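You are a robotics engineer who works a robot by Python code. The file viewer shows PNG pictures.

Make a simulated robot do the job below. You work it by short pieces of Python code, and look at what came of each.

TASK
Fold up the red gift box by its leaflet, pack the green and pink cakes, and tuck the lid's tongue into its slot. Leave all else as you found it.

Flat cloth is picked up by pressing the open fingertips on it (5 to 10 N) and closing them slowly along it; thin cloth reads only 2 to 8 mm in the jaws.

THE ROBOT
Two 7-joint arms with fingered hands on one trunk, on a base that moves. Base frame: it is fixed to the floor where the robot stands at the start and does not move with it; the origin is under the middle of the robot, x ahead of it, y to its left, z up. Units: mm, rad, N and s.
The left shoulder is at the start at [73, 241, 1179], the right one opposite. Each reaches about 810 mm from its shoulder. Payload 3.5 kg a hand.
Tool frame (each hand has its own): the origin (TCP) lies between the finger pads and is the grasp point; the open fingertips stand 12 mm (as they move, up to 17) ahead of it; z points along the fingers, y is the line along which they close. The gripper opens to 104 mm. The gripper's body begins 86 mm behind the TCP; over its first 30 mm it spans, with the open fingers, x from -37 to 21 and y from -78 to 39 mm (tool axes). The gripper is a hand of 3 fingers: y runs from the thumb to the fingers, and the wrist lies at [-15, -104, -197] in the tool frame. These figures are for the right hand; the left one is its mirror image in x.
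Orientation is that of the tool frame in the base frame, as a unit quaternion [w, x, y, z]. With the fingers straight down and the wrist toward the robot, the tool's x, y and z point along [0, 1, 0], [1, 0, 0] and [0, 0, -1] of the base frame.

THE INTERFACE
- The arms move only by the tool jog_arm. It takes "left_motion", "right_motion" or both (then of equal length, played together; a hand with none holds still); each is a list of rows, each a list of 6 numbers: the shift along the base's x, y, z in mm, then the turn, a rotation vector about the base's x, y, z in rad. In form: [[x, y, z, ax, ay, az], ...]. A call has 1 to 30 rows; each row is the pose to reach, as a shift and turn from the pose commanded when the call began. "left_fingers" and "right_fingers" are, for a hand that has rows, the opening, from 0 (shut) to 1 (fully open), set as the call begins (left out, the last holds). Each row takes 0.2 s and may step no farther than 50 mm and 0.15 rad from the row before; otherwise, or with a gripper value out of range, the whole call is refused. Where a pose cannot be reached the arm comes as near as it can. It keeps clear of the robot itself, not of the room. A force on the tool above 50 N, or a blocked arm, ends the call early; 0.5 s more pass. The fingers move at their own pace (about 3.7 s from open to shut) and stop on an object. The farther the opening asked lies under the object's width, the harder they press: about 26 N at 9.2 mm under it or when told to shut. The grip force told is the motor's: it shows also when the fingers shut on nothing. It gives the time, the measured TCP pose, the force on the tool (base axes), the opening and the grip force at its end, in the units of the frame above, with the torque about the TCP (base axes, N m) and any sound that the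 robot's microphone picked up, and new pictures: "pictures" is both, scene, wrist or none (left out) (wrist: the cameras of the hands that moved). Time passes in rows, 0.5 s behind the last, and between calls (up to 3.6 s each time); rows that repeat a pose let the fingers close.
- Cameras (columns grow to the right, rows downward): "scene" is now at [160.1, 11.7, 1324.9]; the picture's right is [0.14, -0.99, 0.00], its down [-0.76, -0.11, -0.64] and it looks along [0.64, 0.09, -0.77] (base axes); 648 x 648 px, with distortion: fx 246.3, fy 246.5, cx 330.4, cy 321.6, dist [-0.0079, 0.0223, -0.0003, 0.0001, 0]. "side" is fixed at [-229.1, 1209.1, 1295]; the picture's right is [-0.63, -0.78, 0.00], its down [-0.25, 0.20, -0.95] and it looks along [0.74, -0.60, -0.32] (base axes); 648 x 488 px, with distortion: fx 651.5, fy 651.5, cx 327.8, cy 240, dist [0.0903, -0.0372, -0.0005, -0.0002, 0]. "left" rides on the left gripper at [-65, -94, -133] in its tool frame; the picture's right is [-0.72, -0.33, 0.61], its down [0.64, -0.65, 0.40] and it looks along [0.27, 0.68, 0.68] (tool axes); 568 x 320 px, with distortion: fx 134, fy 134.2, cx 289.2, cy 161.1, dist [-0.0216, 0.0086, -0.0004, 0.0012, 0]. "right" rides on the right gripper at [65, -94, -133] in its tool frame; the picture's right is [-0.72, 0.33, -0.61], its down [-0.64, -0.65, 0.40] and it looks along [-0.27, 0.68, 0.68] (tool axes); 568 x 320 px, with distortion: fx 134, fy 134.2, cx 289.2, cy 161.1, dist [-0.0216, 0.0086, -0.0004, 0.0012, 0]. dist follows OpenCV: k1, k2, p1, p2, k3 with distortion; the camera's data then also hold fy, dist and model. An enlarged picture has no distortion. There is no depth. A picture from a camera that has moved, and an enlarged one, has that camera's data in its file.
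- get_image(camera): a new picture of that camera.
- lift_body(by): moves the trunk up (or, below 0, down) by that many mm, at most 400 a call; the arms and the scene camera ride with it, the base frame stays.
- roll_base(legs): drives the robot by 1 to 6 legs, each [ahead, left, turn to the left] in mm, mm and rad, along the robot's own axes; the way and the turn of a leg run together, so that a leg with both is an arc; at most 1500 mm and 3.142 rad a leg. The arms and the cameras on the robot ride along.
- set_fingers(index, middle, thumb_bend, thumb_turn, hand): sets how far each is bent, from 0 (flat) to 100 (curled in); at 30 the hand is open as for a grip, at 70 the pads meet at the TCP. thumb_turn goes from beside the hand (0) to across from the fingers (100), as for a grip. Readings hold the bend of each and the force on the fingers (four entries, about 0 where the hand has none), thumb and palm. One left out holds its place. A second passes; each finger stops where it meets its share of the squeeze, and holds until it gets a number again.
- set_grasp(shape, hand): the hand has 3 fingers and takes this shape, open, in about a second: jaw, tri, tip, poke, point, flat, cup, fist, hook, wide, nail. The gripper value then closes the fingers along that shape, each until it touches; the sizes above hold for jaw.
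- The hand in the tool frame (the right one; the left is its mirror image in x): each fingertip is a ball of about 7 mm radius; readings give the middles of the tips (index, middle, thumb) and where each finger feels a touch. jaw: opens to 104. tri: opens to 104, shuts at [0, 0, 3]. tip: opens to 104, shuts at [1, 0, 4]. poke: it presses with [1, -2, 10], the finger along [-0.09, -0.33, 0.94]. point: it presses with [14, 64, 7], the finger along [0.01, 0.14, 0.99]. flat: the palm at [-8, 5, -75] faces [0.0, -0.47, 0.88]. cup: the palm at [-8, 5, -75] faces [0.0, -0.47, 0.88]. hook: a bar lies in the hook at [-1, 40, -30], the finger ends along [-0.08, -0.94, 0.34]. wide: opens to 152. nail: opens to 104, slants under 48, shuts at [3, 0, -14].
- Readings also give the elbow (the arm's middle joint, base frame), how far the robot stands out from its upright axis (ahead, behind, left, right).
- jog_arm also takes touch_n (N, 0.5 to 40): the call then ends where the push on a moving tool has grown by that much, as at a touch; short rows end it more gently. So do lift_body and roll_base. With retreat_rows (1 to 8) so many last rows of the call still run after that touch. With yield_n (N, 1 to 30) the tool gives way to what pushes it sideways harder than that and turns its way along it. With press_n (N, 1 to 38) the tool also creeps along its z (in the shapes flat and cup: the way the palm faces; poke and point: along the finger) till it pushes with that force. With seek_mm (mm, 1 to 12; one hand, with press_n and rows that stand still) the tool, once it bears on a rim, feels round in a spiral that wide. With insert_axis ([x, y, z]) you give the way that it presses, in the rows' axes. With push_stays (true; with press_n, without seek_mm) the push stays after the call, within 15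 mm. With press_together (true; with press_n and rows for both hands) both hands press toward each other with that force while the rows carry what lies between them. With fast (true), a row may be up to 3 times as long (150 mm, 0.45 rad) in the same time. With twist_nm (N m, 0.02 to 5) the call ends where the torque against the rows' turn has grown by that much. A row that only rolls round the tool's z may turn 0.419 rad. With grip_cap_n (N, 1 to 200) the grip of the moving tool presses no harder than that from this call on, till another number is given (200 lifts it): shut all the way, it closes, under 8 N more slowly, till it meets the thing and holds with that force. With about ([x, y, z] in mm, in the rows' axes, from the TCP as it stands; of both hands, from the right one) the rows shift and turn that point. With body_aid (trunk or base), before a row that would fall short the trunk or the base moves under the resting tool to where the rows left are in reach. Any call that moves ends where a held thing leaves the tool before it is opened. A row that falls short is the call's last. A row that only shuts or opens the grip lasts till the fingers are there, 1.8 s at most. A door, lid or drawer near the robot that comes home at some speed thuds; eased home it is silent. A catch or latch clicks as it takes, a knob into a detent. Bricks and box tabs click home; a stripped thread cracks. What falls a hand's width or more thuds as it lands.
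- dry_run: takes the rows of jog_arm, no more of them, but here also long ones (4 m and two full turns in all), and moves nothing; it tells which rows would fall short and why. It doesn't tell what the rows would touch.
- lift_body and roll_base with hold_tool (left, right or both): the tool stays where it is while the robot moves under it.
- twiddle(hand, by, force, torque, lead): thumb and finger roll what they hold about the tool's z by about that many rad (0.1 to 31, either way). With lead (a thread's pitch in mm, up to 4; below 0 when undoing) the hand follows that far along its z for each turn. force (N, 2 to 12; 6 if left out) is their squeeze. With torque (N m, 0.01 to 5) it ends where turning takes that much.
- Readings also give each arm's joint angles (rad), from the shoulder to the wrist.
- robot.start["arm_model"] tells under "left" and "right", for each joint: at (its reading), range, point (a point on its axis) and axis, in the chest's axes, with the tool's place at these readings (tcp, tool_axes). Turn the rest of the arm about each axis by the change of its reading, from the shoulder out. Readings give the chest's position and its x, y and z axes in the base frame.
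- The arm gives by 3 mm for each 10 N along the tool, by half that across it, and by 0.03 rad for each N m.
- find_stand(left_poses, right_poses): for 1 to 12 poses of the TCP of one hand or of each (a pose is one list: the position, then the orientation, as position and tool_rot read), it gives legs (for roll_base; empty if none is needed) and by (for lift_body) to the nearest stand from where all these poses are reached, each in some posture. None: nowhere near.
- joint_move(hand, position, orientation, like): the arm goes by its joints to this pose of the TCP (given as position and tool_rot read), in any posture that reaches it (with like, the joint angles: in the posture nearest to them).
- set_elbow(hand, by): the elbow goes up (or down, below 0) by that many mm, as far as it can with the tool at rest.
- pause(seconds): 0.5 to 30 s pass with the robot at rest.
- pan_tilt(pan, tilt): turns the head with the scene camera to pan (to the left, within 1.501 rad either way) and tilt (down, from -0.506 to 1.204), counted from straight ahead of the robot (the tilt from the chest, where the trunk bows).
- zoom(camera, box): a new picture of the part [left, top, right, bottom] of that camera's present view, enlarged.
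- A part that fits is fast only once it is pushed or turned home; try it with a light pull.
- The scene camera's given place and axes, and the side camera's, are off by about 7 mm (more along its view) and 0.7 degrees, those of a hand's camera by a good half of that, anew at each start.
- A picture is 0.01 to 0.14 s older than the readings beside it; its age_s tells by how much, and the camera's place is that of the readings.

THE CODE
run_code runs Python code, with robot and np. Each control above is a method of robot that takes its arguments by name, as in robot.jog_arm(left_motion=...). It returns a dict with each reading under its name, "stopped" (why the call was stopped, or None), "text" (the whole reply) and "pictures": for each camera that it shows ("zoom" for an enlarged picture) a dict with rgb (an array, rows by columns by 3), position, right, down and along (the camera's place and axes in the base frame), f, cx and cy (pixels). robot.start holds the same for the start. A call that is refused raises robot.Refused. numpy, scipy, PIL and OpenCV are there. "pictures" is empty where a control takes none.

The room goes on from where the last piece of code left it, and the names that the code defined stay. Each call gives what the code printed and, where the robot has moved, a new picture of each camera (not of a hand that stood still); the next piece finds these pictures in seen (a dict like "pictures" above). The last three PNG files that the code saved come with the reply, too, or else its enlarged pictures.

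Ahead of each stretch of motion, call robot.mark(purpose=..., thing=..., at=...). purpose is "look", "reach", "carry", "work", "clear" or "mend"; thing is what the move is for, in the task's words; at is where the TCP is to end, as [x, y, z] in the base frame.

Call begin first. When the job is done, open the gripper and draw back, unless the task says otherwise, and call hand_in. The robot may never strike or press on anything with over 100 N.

Request:
begin()

```text
The code runs in /workdir/runs/start0.
t: 0.0
left_position: [432.5, 263.2, 885.0]
left_tool_rot: [0.0, 0.707, 0.707, 0.0]
left_force: [0.3, -0.1, -0.3]
left_wrist_torque: [0.01, 0.02, 0.0]
left_grip_width: 103.6
left_grasp_force: 0.0
left_shape: jaw
left_bend: [30.0, 30.0, 30.0, 97.0]
left_finger forces: [0.0, 0.0, 0.1, 0.1, 0.0, 0.1]
left_fingertips: [[-5.7, 58.2, 3.6], [10.5, 59.0, 4.2], [0.1, -58.9, 2.1]]
left_joint angles: [0.244, 0.469, -0.086, 2.358, 0.351, -1.721, 0.389]
left_elbow: [129.2, 374.3, 913.6]
right_position: [462.5, -93.8, 933.2]
right_tool_rot: [0.0, 0.707, 0.707, 0.0]
right_force: [0.1, -1.1, 0.2]
right_wrist_torque: [0.0, -0.03, 0.02]
right_grip_width: 103.6
right_grasp_force: 0.0
right_shape: jaw
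right_bend: [30.0, 30.0, 30.0, 97.0]
right_finger forces: [0.0, 0.1, 0.1, 0.0, 0.0, 0.0]
right_fingertips: [[6.1, 59.3, 3.2], [-10.9, 59.2, 4.6], [-0.8, -58.8, 1.4]]
right_joint angles: [0.672, 0.143, -0.613, 2.185, 0.052, -2.004, 0.648]
right_elbow: [246.4, -266.5, 930.7]
trunk travel left (down, up): [-276.0, 478.0]
robot x, y, heading: [-2.2, 1.3, -0.003]
stands out: [539.0, 240.0, 443.0, 337.0]
chest position: [52.3, -0.8, 1181.4]
chest axes: [[0.989, 0.0, -0.1477], [0.0, 1.0, 0.0], [0.1477, 0.0, 0.989]]
head pan, tilt: [0.141, 0.873]
at 0 s; pictures: scene, right, left, side
```

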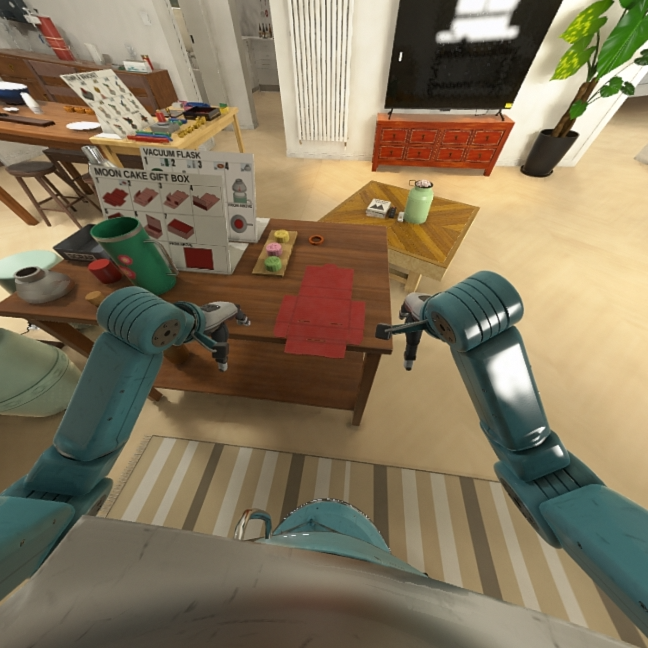

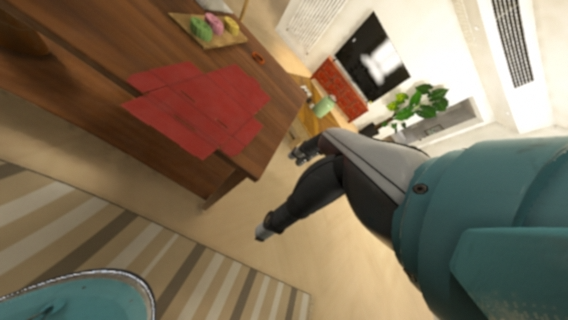

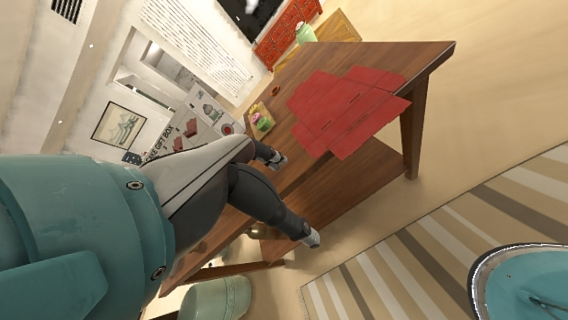

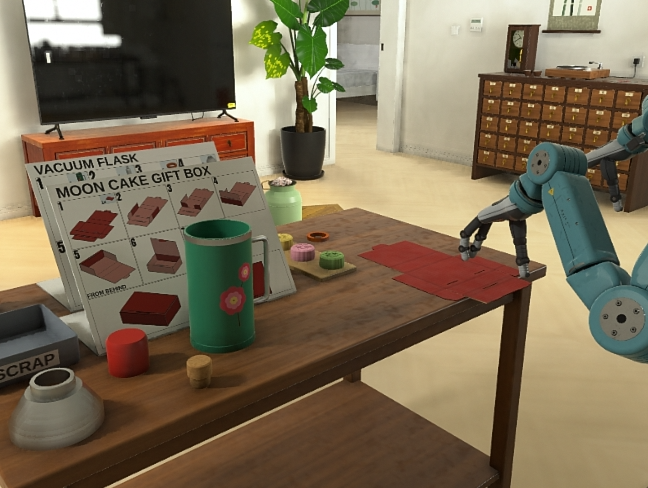

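```python
from PIL import Image
import json
def sv(p,name):
    Image.fromarray(p['rgb']).save(name)
def Z(cam,box,name):
    r=robot.zoom(camera=cam,box=box)
    p=r['pictures']['zoom']; sv(p,name); return p
p1=Z('side',[40,150,300,360],'a.png')
p2=Z('scene',[85,150,245,290],'b.png')
p3=Z('scene',[250,230,390,370],'c.png')
print({k:v for k,v in p3.items() if k!='rgb'},p3['rgb'].shape)
print(robot.start.keys())
print(robot.start['arm_model'])
```

```text
{'position': array([ 160.1,   11.7, 1324.9]), 'right': array([ 0.1414, -0.9899,  0.    ]), 'down': array([-0.7581, -0.1083, -0.6431]), 'along': array([ 0.6366,  0.0909, -0.7658]), 'f': 1139.8, 'cx': 372.1, 'cy': 423.7, 'age_s': 0.042} (648, 648, 3)
dict_keys(['stopped', 'text', 't', 'left_position', 'left_tool_rot', 'left_force', 'left_wrist_torque', 'left_grip_width', 'left_grasp_force', 'left_shape', 'left_bend', 'left_finger forces', 'left_fingertips', 'left_joint angles', 'left_elbow', 'right_position', 'right_tool_rot', 'right_force', 'right_wrist_torque', 'right_grip_width', 'right_grasp_force', 'right_shape', 'right_bend', 'right_finger forces', 'right_fingertips', 'right_joint angles', 'right_elbow', 'trunk travel left (down, up)', 'robot x, y, heading', 'stands out', 'chest position', 'chest axes', 'head pan, tilt', 'pictures', 'arm_model'])
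{'left': {'at': [0.24504, 0.46984, -0.08535, 2.35864, 0.35133, -1.72055, 0.38851], 'range': [[-1.15192, 2.96706], [-0.40143, 2.56563], [-2.56563, 2.56563], [0.03491, 2.51327], [-2.86234, 2.86234], [-2.00713, 2.00713], [-3.00197, 3.00197]], 'point': [[20.0, 173.5, 0.0], [20.0, 240.5, 0.0], [39.6, 281.5, -78.3], [113.3, 374.9, -255.0], [185.2, 349.1, -200.9], [286.5, 278.2, -57.6], [325.7, 278.2, -96.1]], 'axis': [[0.0, -1.0, 0.0], [0.9701, 0.0, 0.2426], [-0.2164, -0.4527, 0.865], [0.0268, -0.8884, -0.4583], [-0.535, 0.3745, -0.7573], [-0.2655, -0.9255, -0.2701], [-0.7132, 0.0, 0.701]], 'slides': [False, False, False, False, False, False, False], 'tcp': [418.9, 263.1, -237.2], 'tool_axes': [[0.0, 1.0, 0.0], [0.989, 0.0, 0.1477], [0.1477, 0.0, -0.989]]}, 'right': {'at': [0.67248, 0.14364, -0.61348, 2.18585, 0.05149, -2.00346, 0.64734], 'range': [[-1.15192, 2.96706], [-0.40143, 2.56563], [-2.56563, 2.56563], [0.03491, 2.51327], [-2.86234, 2.86234], [-2.00713, 2.00713], [-3.00197, 3.00197]], 'point': [[20.0, -173.5, 0.0], [20.0, -240.5, 0.0], [75.8, -253.5, -70.1], [225.8, -267.3, -220.7], [270.3, -212.4, -159.3], [309.8, -108.7, -6.0], [349.0, -108.7, -44.6]], 'axis': [[0.0, -1.0, 0.0], [-0.7823, 0.0, -0.6229], [0.6165, -0.1431, -0.7742], [0.3774, -0.8093, 0.4502], [0.2086, 0.5479, 0.8101], [0.4234, -0.7973, 0.4302], [0.7129, 0.0002, -0.7013]], 'slides': [False, False, False, False, False, False, False], 'tcp': [442.1, -93.6, -185.7], 'tool_axes': [[-0.0006, 1.0, -0.0004], [0.9891, 0.0007, 0.1473], [0.1473, -0.0003, -0.9891]]}}
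at 0 s; pictures: a.png, b.png, c.png
```

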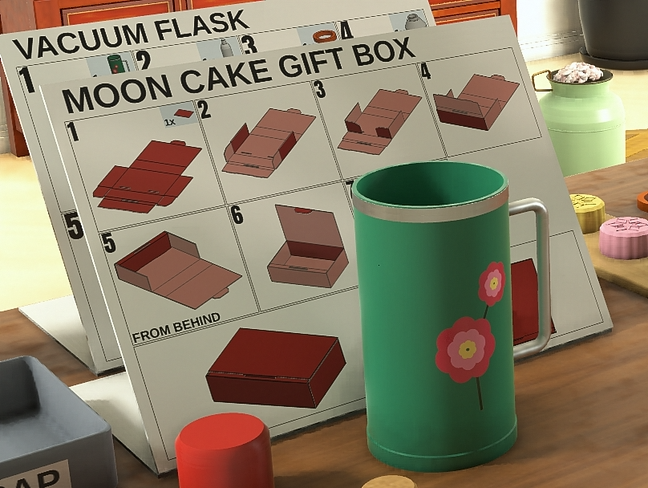

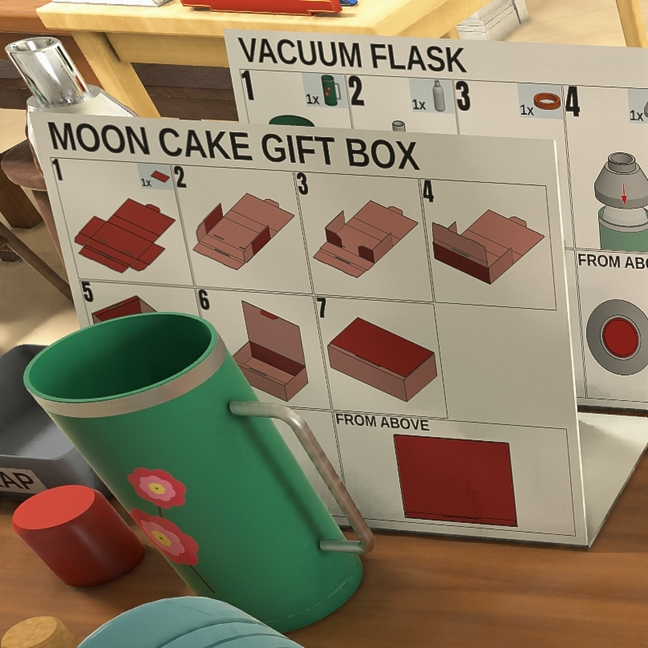

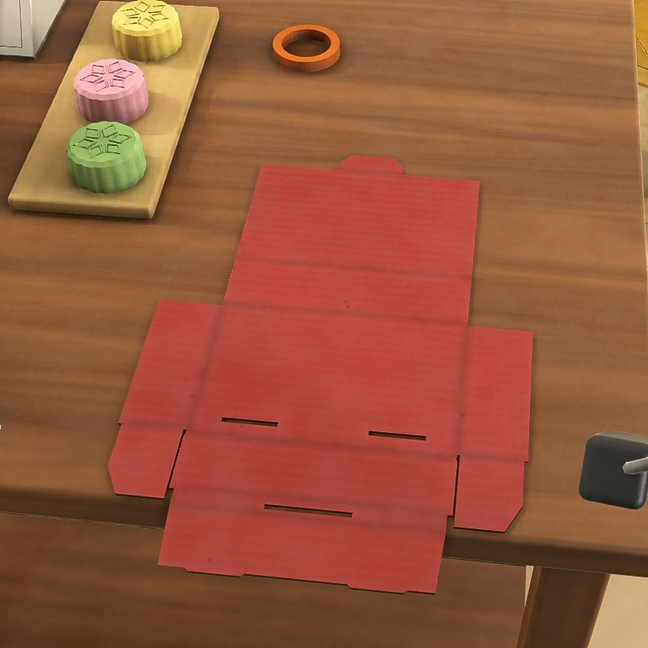

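```python
p1=Z('side',[62,180,172,260],'a.png')
p2=Z('side',[160,165,265,240],'b.png')
p3=Z('side',[72,225,200,330],'c.png')
```

```text
at 0 s; pictures: a.png, b.png, c.png
```

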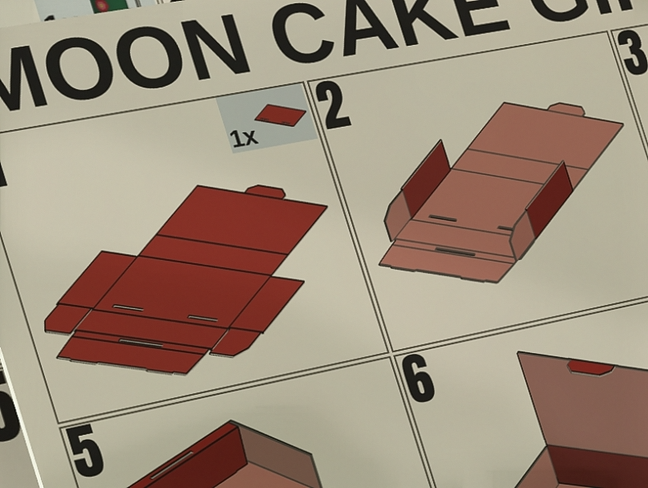

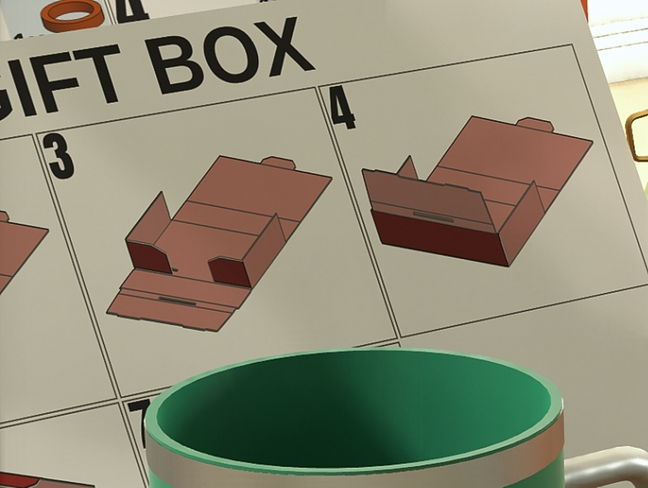

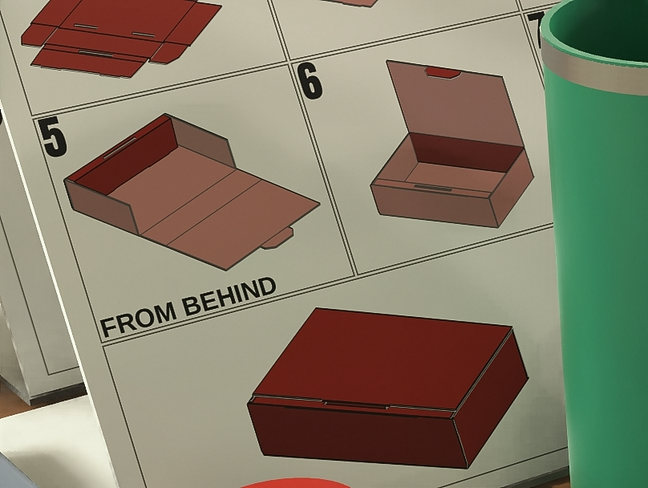

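```python
p1=Z('scene',[98,180,162,224],'a.png')
p2=Z('scene',[158,180,222,234],'b.png')
p3=Z('scene',[135,218,215,285],'c.png')
```

```text
at 0 s; pictures: a.png, b.png, c.png
```

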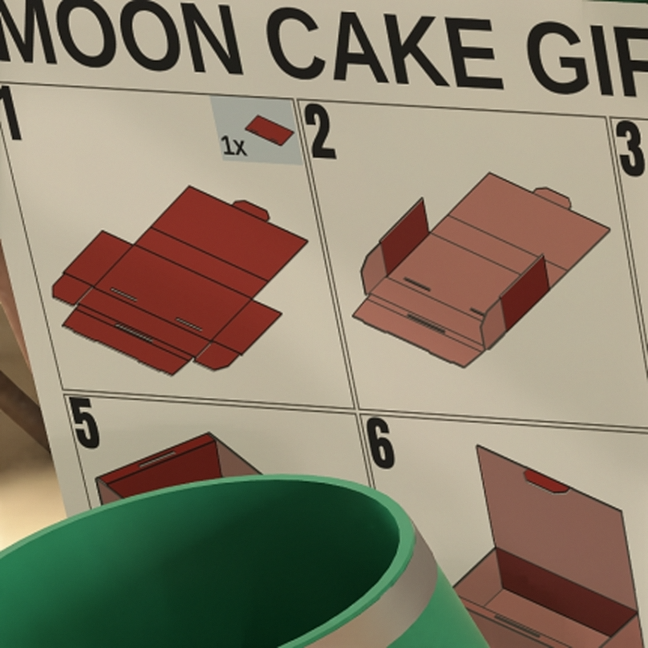

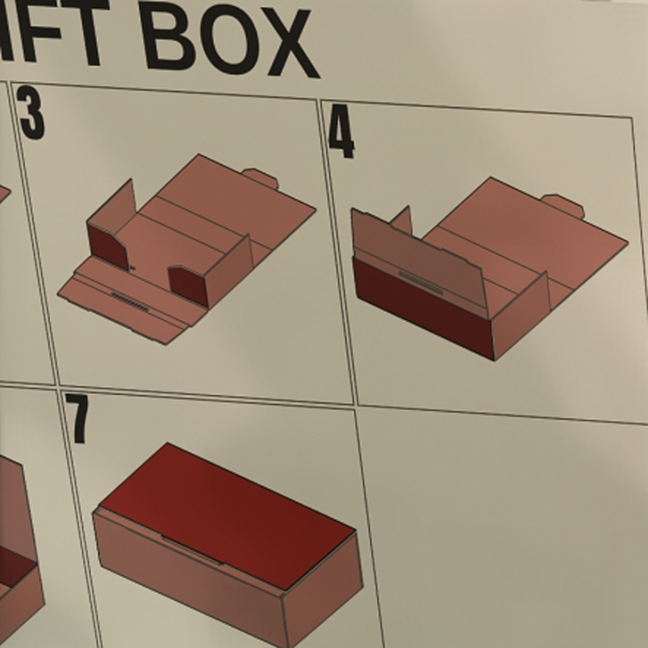

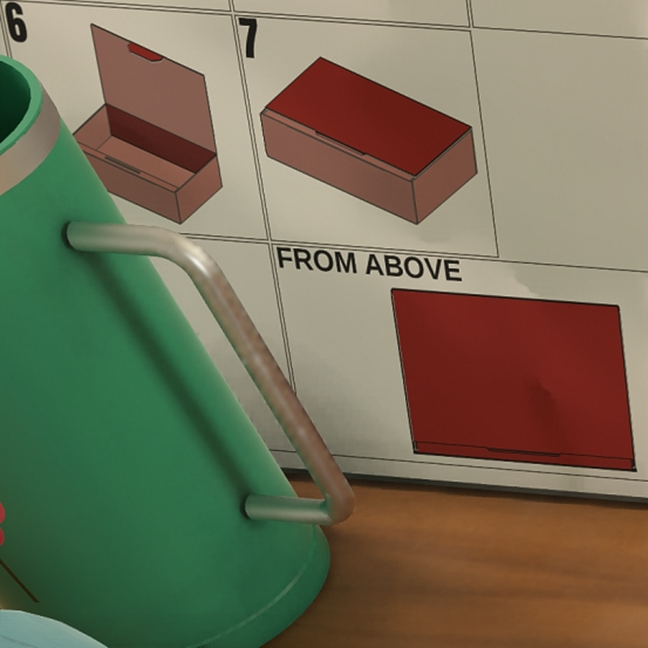

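```python
pS=Z('scene',[268,255,374,361],'a.png')
pD=Z('side',[350,195,550,345],'b.png')
pL=Z('left',[280,50,420,170],'c.png')
for p in (pS,pD,pL): print({k:v for k,v in p.items() if k!='rgb'},p['rgb'].shape)
```

```text
{'position': array([ 160.1,   11.7, 1324.9]), 'right': array([ 0.1414, -0.9899,  0.    ]), 'down': array([-0.7581, -0.1083, -0.6431]), 'along': array([ 0.6366,  0.0909, -0.7658]), 'f': 1505.6, 'cx': 381.6, 'cy': 406.8, 'age_s': 0.042} (648, 648, 3)
{'position': array([-229.1, 1209.1, 1295. ]), 'right': array([-0.6304, -0.7763,  0.    ]), 'down': array([-0.2494,  0.2025, -0.947 ]), 'along': array([ 0.7351, -0.597 , -0.3212]), 'f': 2121.3, 'cx': -70.4, 'cy': 146.3, 'age_s': 0.06} (488, 648, 3)
{'position': array([ 337.5,  197.8, 1017.1]), 'right': array([-0.326 , -0.7193, -0.6134]), 'down': array([-0.6528,  0.6406, -0.4043]), 'along': array([ 0.6839,  0.2686, -0.6784]), 'f': 353.1, 'cx': 122.3, 'cy': 295.3, 'age_s': 0.028} (319, 568, 3)
at 0 s; pictures: a.png, b.png, c.png
```

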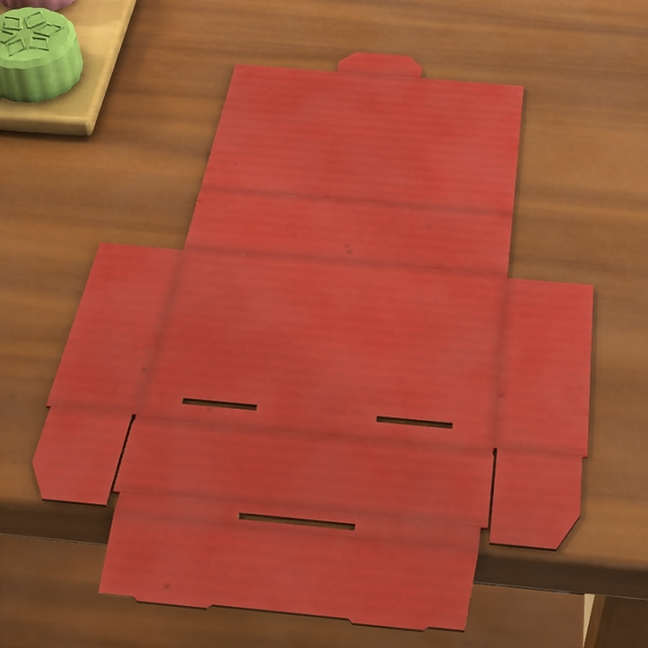

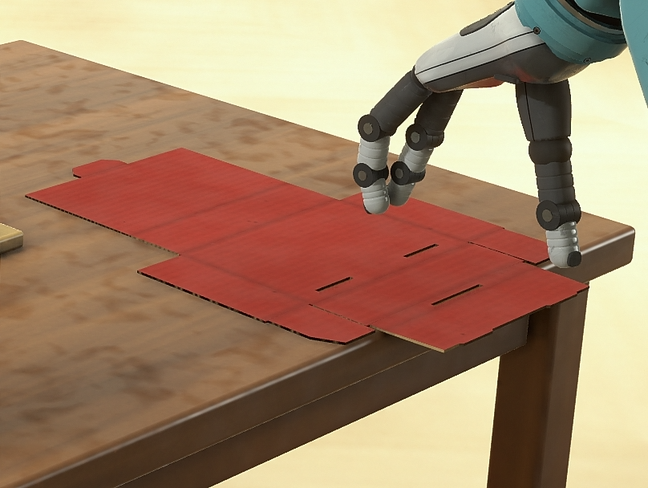

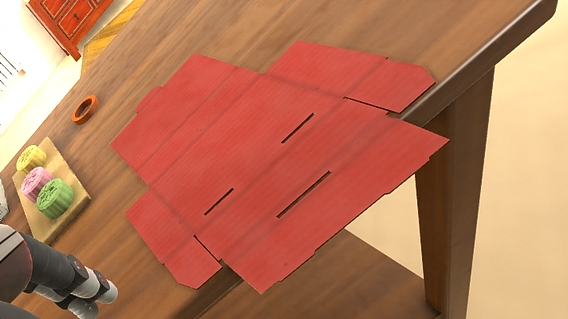

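```python
pR=Z('right',[110,50,290,170],'a.png')
def ray(p,u,v):
    d=p['along']+p['right']*(u-p['cx'])/p['f']+p['down']*(v-p['cy'])/p.get('fy',p['f'])
    return np.array(p['position'],float),d/np.linalg.norm(d)
def tri(obs):
    A=np.zeros((3,3));b=np.zeros(3);R=[]
    for p,u,v in obs:
        o,d=ray(p,u,v);M=np.eye(3)-np.outer(d,d);A+=M;b+=M@o;R.append((o,M))
    x=np.linalg.solve(A,b)
    return x.round(1),[round(float(np.linalg.norm(M@(x-o))),1) for o,M in R]
def onz(p,u,v,z):
    o,d=ray(p,u,v);return o+d*(z-o[2])/d[2]
def proj(p,X):
    d=np.array(X,float)-p['position'];z=d@p['along']
    return np.array([p['cx']+p['f']*(d@p['right'])/z,p['cy']+p.get('fy',p['f'])*(d@p['down'])/z])
pts={'lidL':((234,65),(25,195),(109,144)),'lidR':((523,86),(181,148),(195,55)),
'sideLback':((99,243),(138,270),(125,213)),'inL':((99,593),(444,349),(261,293)),'inR':((465,629),(588,285),(448,140)),
'slotL':((239,516),(432,304),(277,216)),'slotR':((355,527),(480,285),(329,172)),'fsLL':((183,401),(316,290),(205,214)),'fsRR':((452,426),(438,245),(313,114))}
for k,(a,b,c) in pts.items():
    print(k,tri([(pS,*a),(pD,*b),(pL,*c)]),tri([(pS,*a),(pD,*b)]),tri([(pS,*a),(pL,*c)]))
```

```text
lidL (array([892.1, 208.4, 747.6]), [5.1, 1.9, 4.2]) (array([892.8, 207.5, 749.6]), [3.2, 3.2]) (array([916.1, 212.2, 733.3]), [2.5, 2.5])
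lidR (array([902.8,  30.1, 742.1]), [5.8, 1.9, 6.4]) (array([902.8,  30.4, 746. ]), [2.8, 2.8]) (array([919. ,  28.5, 731.5]), [5.1, 5.1])
sideLback (array([727.5, 249.7, 747.8]), [4.9, 1.2, 5.2]) (array([729.1, 248.8, 750. ]), [2.4, 2.4]) (array([751.5, 256.3, 727.5]), [3.2, 3.2])
inL (array([509.4, 192.2, 747.1]), [3.2, 3.0, 5.9]) (array([512.7, 191.5, 747.9]), [0.2, 0.2]) (array([510.5, 192.3, 742.6]), [4.5, 4.5])
inR (array([516.5,  25.2, 744.6]), [2.3, 4.8, 6.9]) (array([520.4,  25.6, 744.7]), [1.2, 1.2]) (array([512.4,  25.1, 747.1]), [4.4, 4.4])
slotL (array([562.2, 137.4, 745.6]), [2.5, 2.8, 5.2]) (array([564.5, 137.5, 747. ]), [0.2, 0.2]) (array([562.4, 137.1, 743.1]), [3.9, 3.9])
slotR (array([564.6,  82.5, 743.8]), [2.7, 3.1, 5.8]) (array([567.3,  82.5, 745.2]), [0.2, 0.2]) (array([564.2,  81.9, 741.9]), [4.2, 4.2])
fsLL (array([627. , 179.7, 745.8]), [3.2, 2.1, 5.2]) (array([628.9, 179.2, 747.7]), [0.6, 0.6]) (array([635.3, 180.9, 735.3]), [3.7, 3.7])
fsRR (array([632. ,  43.6, 743.5]), [3.1, 1.7, 4.8]) (array([633.7,  43.9, 745.2]), [0.7, 0.7]) (array([633.1,  43.1, 741.1]), [3.9, 3.9])
at 0 s; pictures: a.png
```

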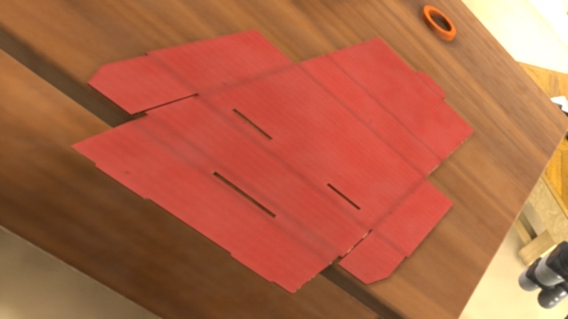

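```python
import cv2
def rect(p,z,x0,x1,y0,y1,s,name=None,grid=20):
    # image: up=+x, left=+y
    W=int((y1-y0)*s);H=int((x1-x0)*s)
    yy=y1-(np.arange(W)+.5)/s;xx=x1-(np.arange(H)+.5)/s
    X,Y=np.meshgrid(xx,yy,indexing='ij')
    D=np.stack([X,Y,np.full_like(X,z)],-1)-p['position']
    zz=D@p['along']
    u=p['cx']+p['f']*(D@p['right'])/zz;v=p['cy']+p['f']*(D@p['down'])/zz
    im=cv2.remap(p['rgb'],u.astype('f4'),v.astype('f4'),cv2.INTER_CUBIC)
    if grid:
        for x in range(int(np.ceil(x0/grid)*grid),int(x1),grid):
            r=int((x1-x)*s);cv2.line(im,(0,r),(12,r),(255,255,255),1);cv2.putText(im,str(x),(14,r+4),0,.35,(255,255,255),1)
        for y in range(int(np.ceil(y0/grid)*grid),int(y1),grid):
            c=int((y1-y)*s);cv2.line(im,(c,0),(c,12),(255,255,255),1);cv2.putText(im,str(y),(c-10,24),0,.35,(255,255,255),1)
    if name: Image.fromarray(im).save(name)
    return im
rect(pS,746,490,940,-50,280,2.5,'a.png')
rect(pR,746,490,940,-50,280,2.5,'b.png')
rect(pL,746,490,940,-50,280,2.5,'c.png');
```

```text
at 0 s; pictures: a.png, b.png, c.png
```

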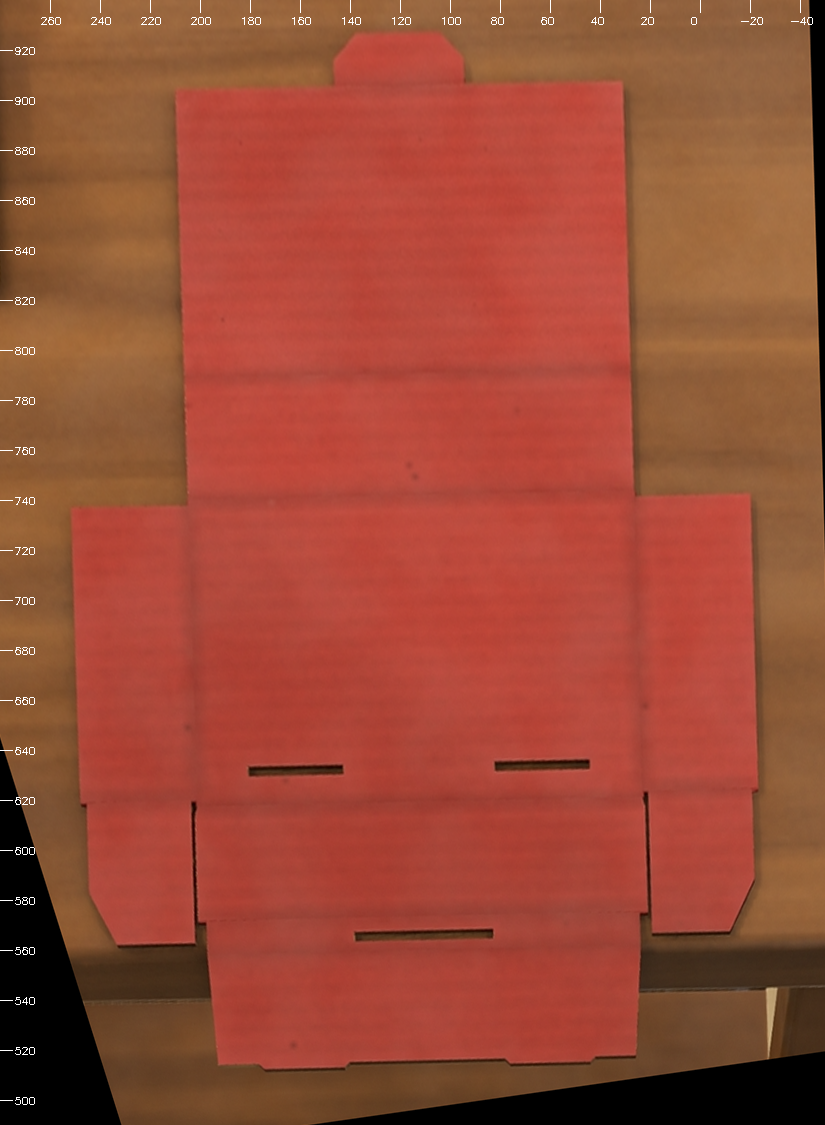

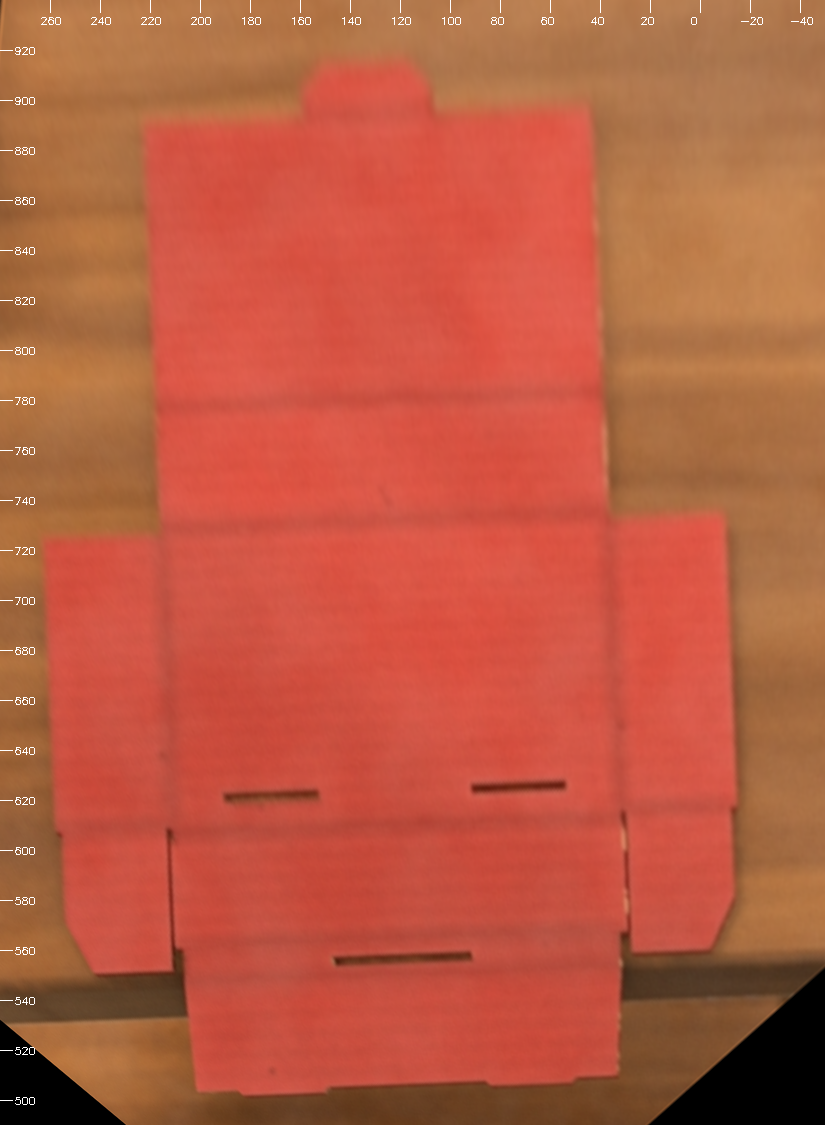

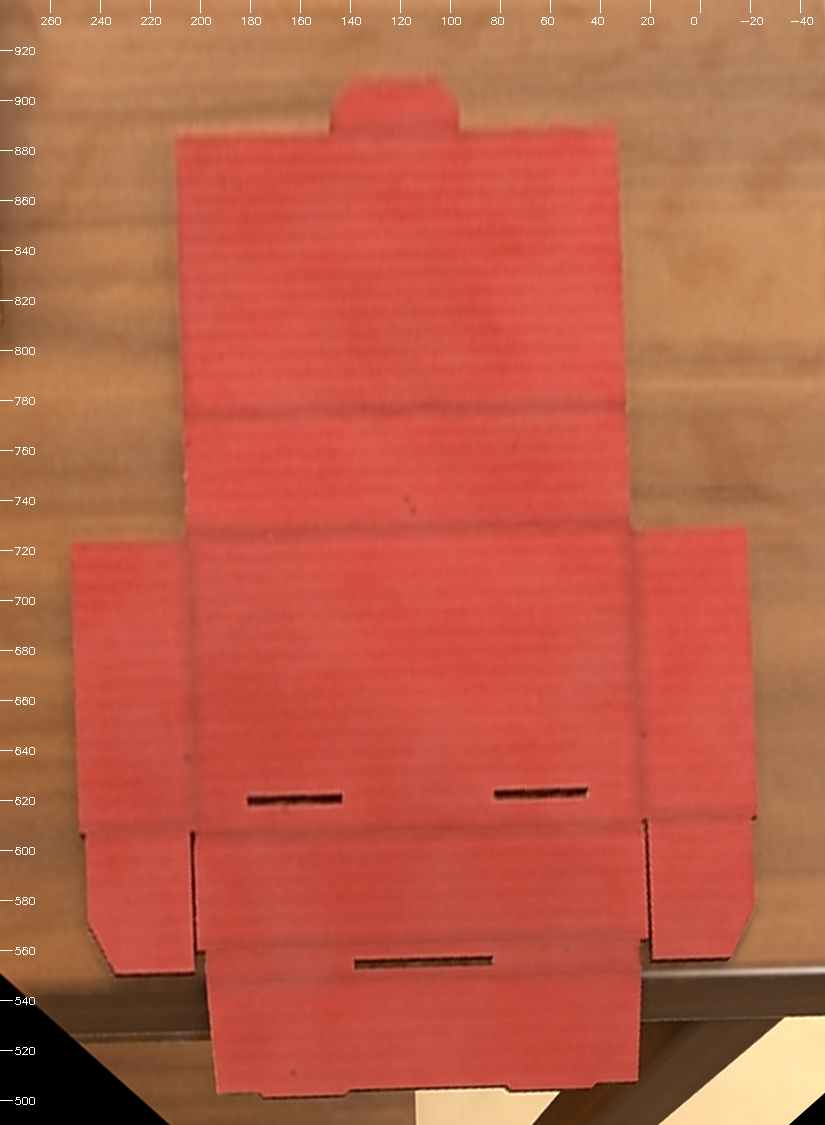

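```python
hD=Z('side',[440,185,560,285],'a.png')
eD=Z('side',[380,250,488,331],'b.png')
hS=Z('scene',[190,295,270,375],'c.png')
```

```text
at 0 s; pictures: a.png, b.png, c.png
```

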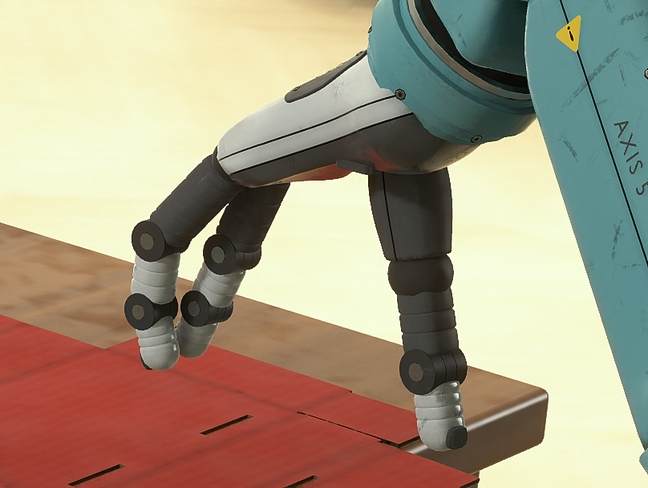

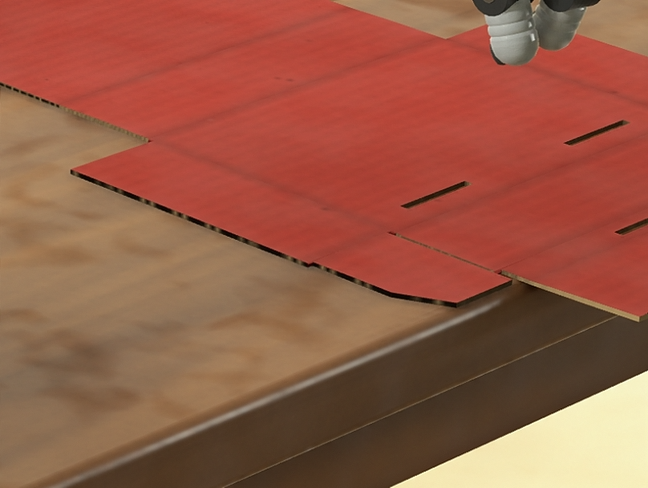

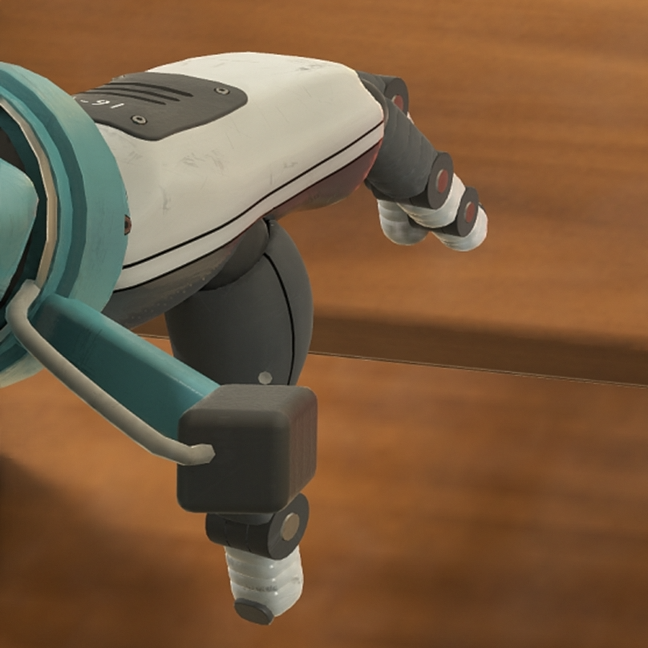

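```python
hL=Z('left',[190,130,410,254],'a.png')
hR=Z('right',[190,125,410,249],'b.png')
hS2=Z('scene',[370,290,460,380],'c.png')
```

```text
at 0 s; pictures: a.png, b.png, c.png
```

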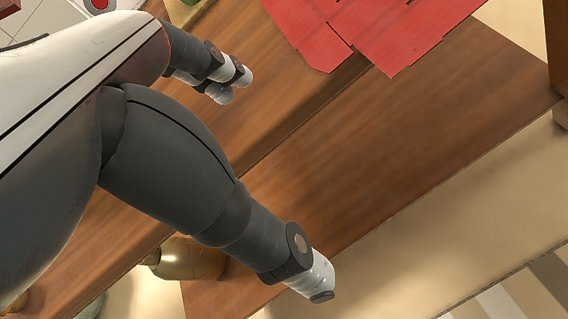

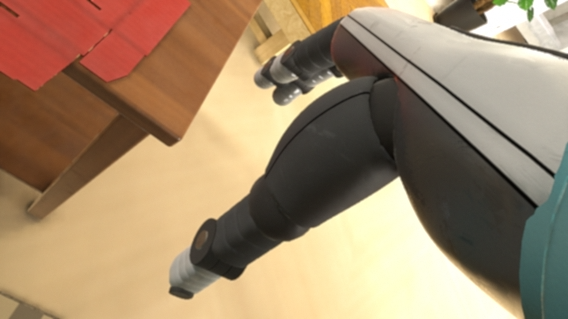

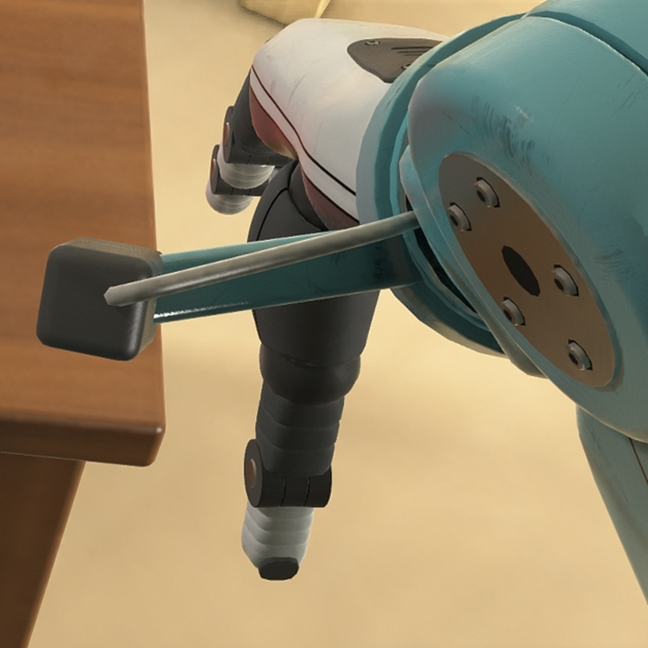

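```python
from scipy.spatial.transform import Rotation as Rot
def Rq(q): return Rot.from_quat([q[1],q[2],q[3],q[0]]).as_matrix()
def qR(R):
    q=Rot.from_matrix(R).as_quat();return [float(q[3]),float(q[0]),float(q[1]),float(q[2])]
def tips(r,h):
    return np.array(r[h+'_position'])+np.array(r[h+'_fingertips'])@Rq(r[h+'_tool_rot']).T
def over(p,P,rad=7,col=(255,255,0),im=None):
    im=p['rgb'].copy() if im is None else im
    for X in P:
        u=proj(p,X);z=(np.array(X)-p['position'])@p['along']
        cv2.circle(im,(int(round(u[0])),int(round(u[1]))),max(1,int(round(rad*p['f']/z))),col,1)
    return im
S=robot.start
TL=tips(S,'left');TR=tips(S,'right')
def crop(im,u,w=60,s=4):
    u0,v0=int(u[0])-w,int(u[1])-w
    M=np.float32([[s,0,-u0*s+(s-1)/2],[0,s,-v0*s+(s-1)/2]]);return cv2.warpAffine(im,M,(2*w*s,2*w*s),flags=cv2.INTER_CUBIC)
rows=[]
for p,T in ((hD,TL),(hS,TL),(hS2,TR),(hL,TL),(hR,TR)):
    im=over(p,T);print([proj(p,X).round(1) for X in T])
    rows.append(np.vstack([crop(im,proj(p,T[0]),50,3),crop(im,proj(p,T[2]),50,3)]))
Image.fromarray(np.hstack(rows)).save('a.png')
```

```text
[array([226.5, 318.5]), array([197.7, 328.4]), array([478.5, 403.4])]
[array([452.6, 243.3]), array([400.2, 236.3]), array([259.6, 597.2])]
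[array([221.1, 195.4]), array([278.6, 204.9]), array([269.4, 543.9])]
[array([241.8,  68.5]), array([224.1,  84.5]), array([317. , 264.9])]
[array([272.2,  81.6]), array([289.6,  99.9]), array([198.2, 282.9])]
at 0 s; pictures: a.png
```

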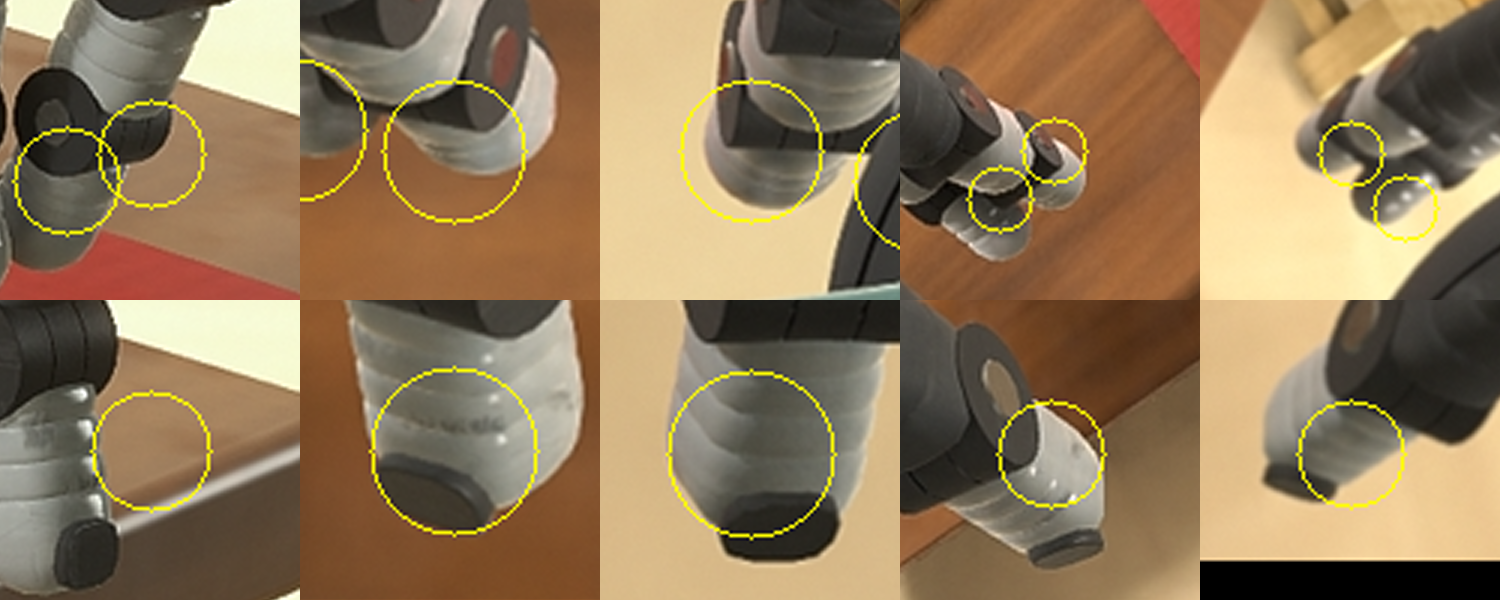

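```python
from scipy.optimize import least_squares
def unrect(p,c,r,z=746,x1=940,y1=280,s=2.5): return proj(p,[x1-r/s,y1-c/s,z])
names=['lidL','lidR','sideLback','sideRback','inL','inR','slotL','slotR','fsLL','fsRR']
oS=[(176,91),(623,82),(71,508),(750,494),(218,1064),(636,1055),(355,937),(493,933),(249,771),(590,764)]
oR=[(143,124),(590,104),(44,539),(724,511),(197,1091),(618,1075),(334,961),(472,956),(224,797),(566,785)]
oL=[(175,136),(617,125),(70,543),(746,527),(217,1092),(637,1081),(354,964),(493,960),(247,800),(588,792)]
OBS=[] # cam, pic, uv, point (name or xyz), sigma mm
for n,a,b,c in zip(names,oS,oR,oL):
    OBS+= [('scene',pS,unrect(pS,*a),n,.5),('right',pR,unrect(pR,*b),n,.7),('left',pL,unrect(pL,*c),n,.5)]
    if n in pts: OBS.append(('side',pD,np.array(pts[n][1],float),n,1.))
for cam,p,T,U in (('side',hD,TL,[(194,340),(159,351),(441,428)]),('scene',hS,TL,[(464,227),(404,222),(268,590)]),('scene',hS2,TR,[(229,191),None,(277,546)]),('left',hL,TL,[(242.5,78),(222.5,94.5),(316.5,280.5)]),('right',hR,TR,[(263.5,78),(283,95.5),(186,278.5)])):
    for X,u in zip(T,U):
        if u: OBS.append((cam,p,np.array(u,float),X,1.2))
CAMS=['scene','side','left','right']
CAL={c:np.zeros(6) for c in CAMS}
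def fix(p,cam,cal=None):
    d=(CAL if cal is None else cal)[cam]
    R=np.stack([p['right'],p['down'],p['along']],1)
    R2=R@Rot.from_rotvec(d[3:]).as_matrix()
    q=dict(p);q['position']=np.array(p['position'])+R@d[:3];q['right'],q['down'],q['along']=R2.T
    return q
def res(x):
    cal={c:x[6*i:6*i+6] for i,c in enumerate(CAMS)};z=x[24];P={n:np.r_[x[25+2*i:27+2*i],z] for i,n in enumerate(names)}
    r=[]
    for cam,p,u,X,s in OBS:
        X=P[X] if isinstance(X,str) else X
        q=fix(p,cam,cal);dep=(X-q['position'])@q['along']
        r+=list((proj(q,X)-u)*dep/q['f']/s)
    for c in CAMS:
        k=1 if c in('scene','side') else .6
        r+=list(cal[c][:3]/(np.array([4,4,7])*k))+list(cal[c][3:]/(.008*k))
    return np.array(r)
x0=np.r_[np.zeros(24),746,np.concatenate([[940-r/2.5,280-c/2.5] for c,r in oS])]
so=least_squares(res,x0,x_scale=np.r_[np.tile([1,1,1,.002,.002,.002],4),np.ones(21)])
cov=np.linalg.inv(so.jac.T@so.jac);sd=np.sqrt(np.diag(cov))
print(so.cost,len(so.fun),so.x[24],sd[24])
for i,c in enumerate(CAMS): CAL[c]=so.x[6*i:6*i+6];print(c,CAL[c].round(4))
for i,n in enumerate(names): print(n,so.x[25+2*i:27+2*i].round(1),sd[25+2*i:27+2*i].round(1))
print(so.fun.round(1))
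pT=fix(Z('scene',[225,205,405,385],'b.png'),'scene')
rect(pT,so.x[24]-1,470,1150,-130,450,1.6,'a.png');
```

```text
18.82974649991178 130 761.3874365657277 0.9841803087684604
scene [-1.7434e+00 -3.8042e+00  1.9930e+00 -1.1300e-02 -1.0000e-03 -6.2000e-03]
side [ 3.451  -2.1364 -2.1173  0.0039  0.007  -0.006 ]
left [ 4.2800e-01 -5.3627e+00 -2.3109e+00  4.4000e-03 -1.5000e-03 -5.1000e-03]
right [ 4.2569e+00  6.9060e-01 -1.0946e+00 -6.3000e-03  1.4000e-03  5.6000e-03]
lidL [870.7 205.2] [2. 1.]
lidR [876.4  33.6] [2.1 1. ]
sideLback [711.8 245.1] [1.4 0.8]
sideRback [720.  -16.2] [1.5 0.8]
inL [499.6 188.2] [0.8 0.6]
inR [504.6  26.6] [0.8 0.6]
slotL [549.2 135.5] [0.9 0.5]
slotR [550.9  82.2] [0.9 0.5]
fsLL [612.4 176.8] [1.1 0.6]
fsRR [616.   45.2] [1.1 0.6]
[ 0.   0.3  0.5  0.2 -0.5  0.2  0.2  0.2 -0.1 -0.1  0.2  0.3 -0.1  0.1
  0.1  0.2  0.3  0.3 -0.3 -0.1 -0.1 -0.2 -0.5  0.  -0.   0.  -0.2  0.2
 -0.2 -0.3  0.2  0.2 -0.1  0.1  0.   0.1 -0.5 -0.1  0.2 -0.1 -0.2 -0.3
 -0.  -0.1  0.3  0.3  0.2 -0.4 -0.5 -0.4  0.3 -0.1  0.2  0.1  0.1  0.1
  0.2 -0.3  0.   0.2  0.2 -0.4 -0.2 -0.3 -0.   0.1  0.1 -0.   0.2  0.1
 -0.4  0.2  0.2  0.1  0.6 -0.  -1.1 -0.4 -0.5  0.2  1.5 -0.2  0.3 -0.3
 -1.3  0.7  0.5  0.1 -0.6 -1.   0.5  0.1  0.1 -0.6 -0.4  0.3  1.  -0.2
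 -0.6 -1.   0.7  0.2 -0.4  0.5  0.9 -0.4 -0.4 -1.   0.3 -1.4 -0.1 -0.8
  0.9 -0.5 -0.3  0.5  0.9 -0.7  0.2 -2.2 -0.6  0.9 -0.3 -1.1  1.8  0.3
 -0.3 -1.3  0.3  1.2]
at 0 s; pictures: b.png, a.png
```

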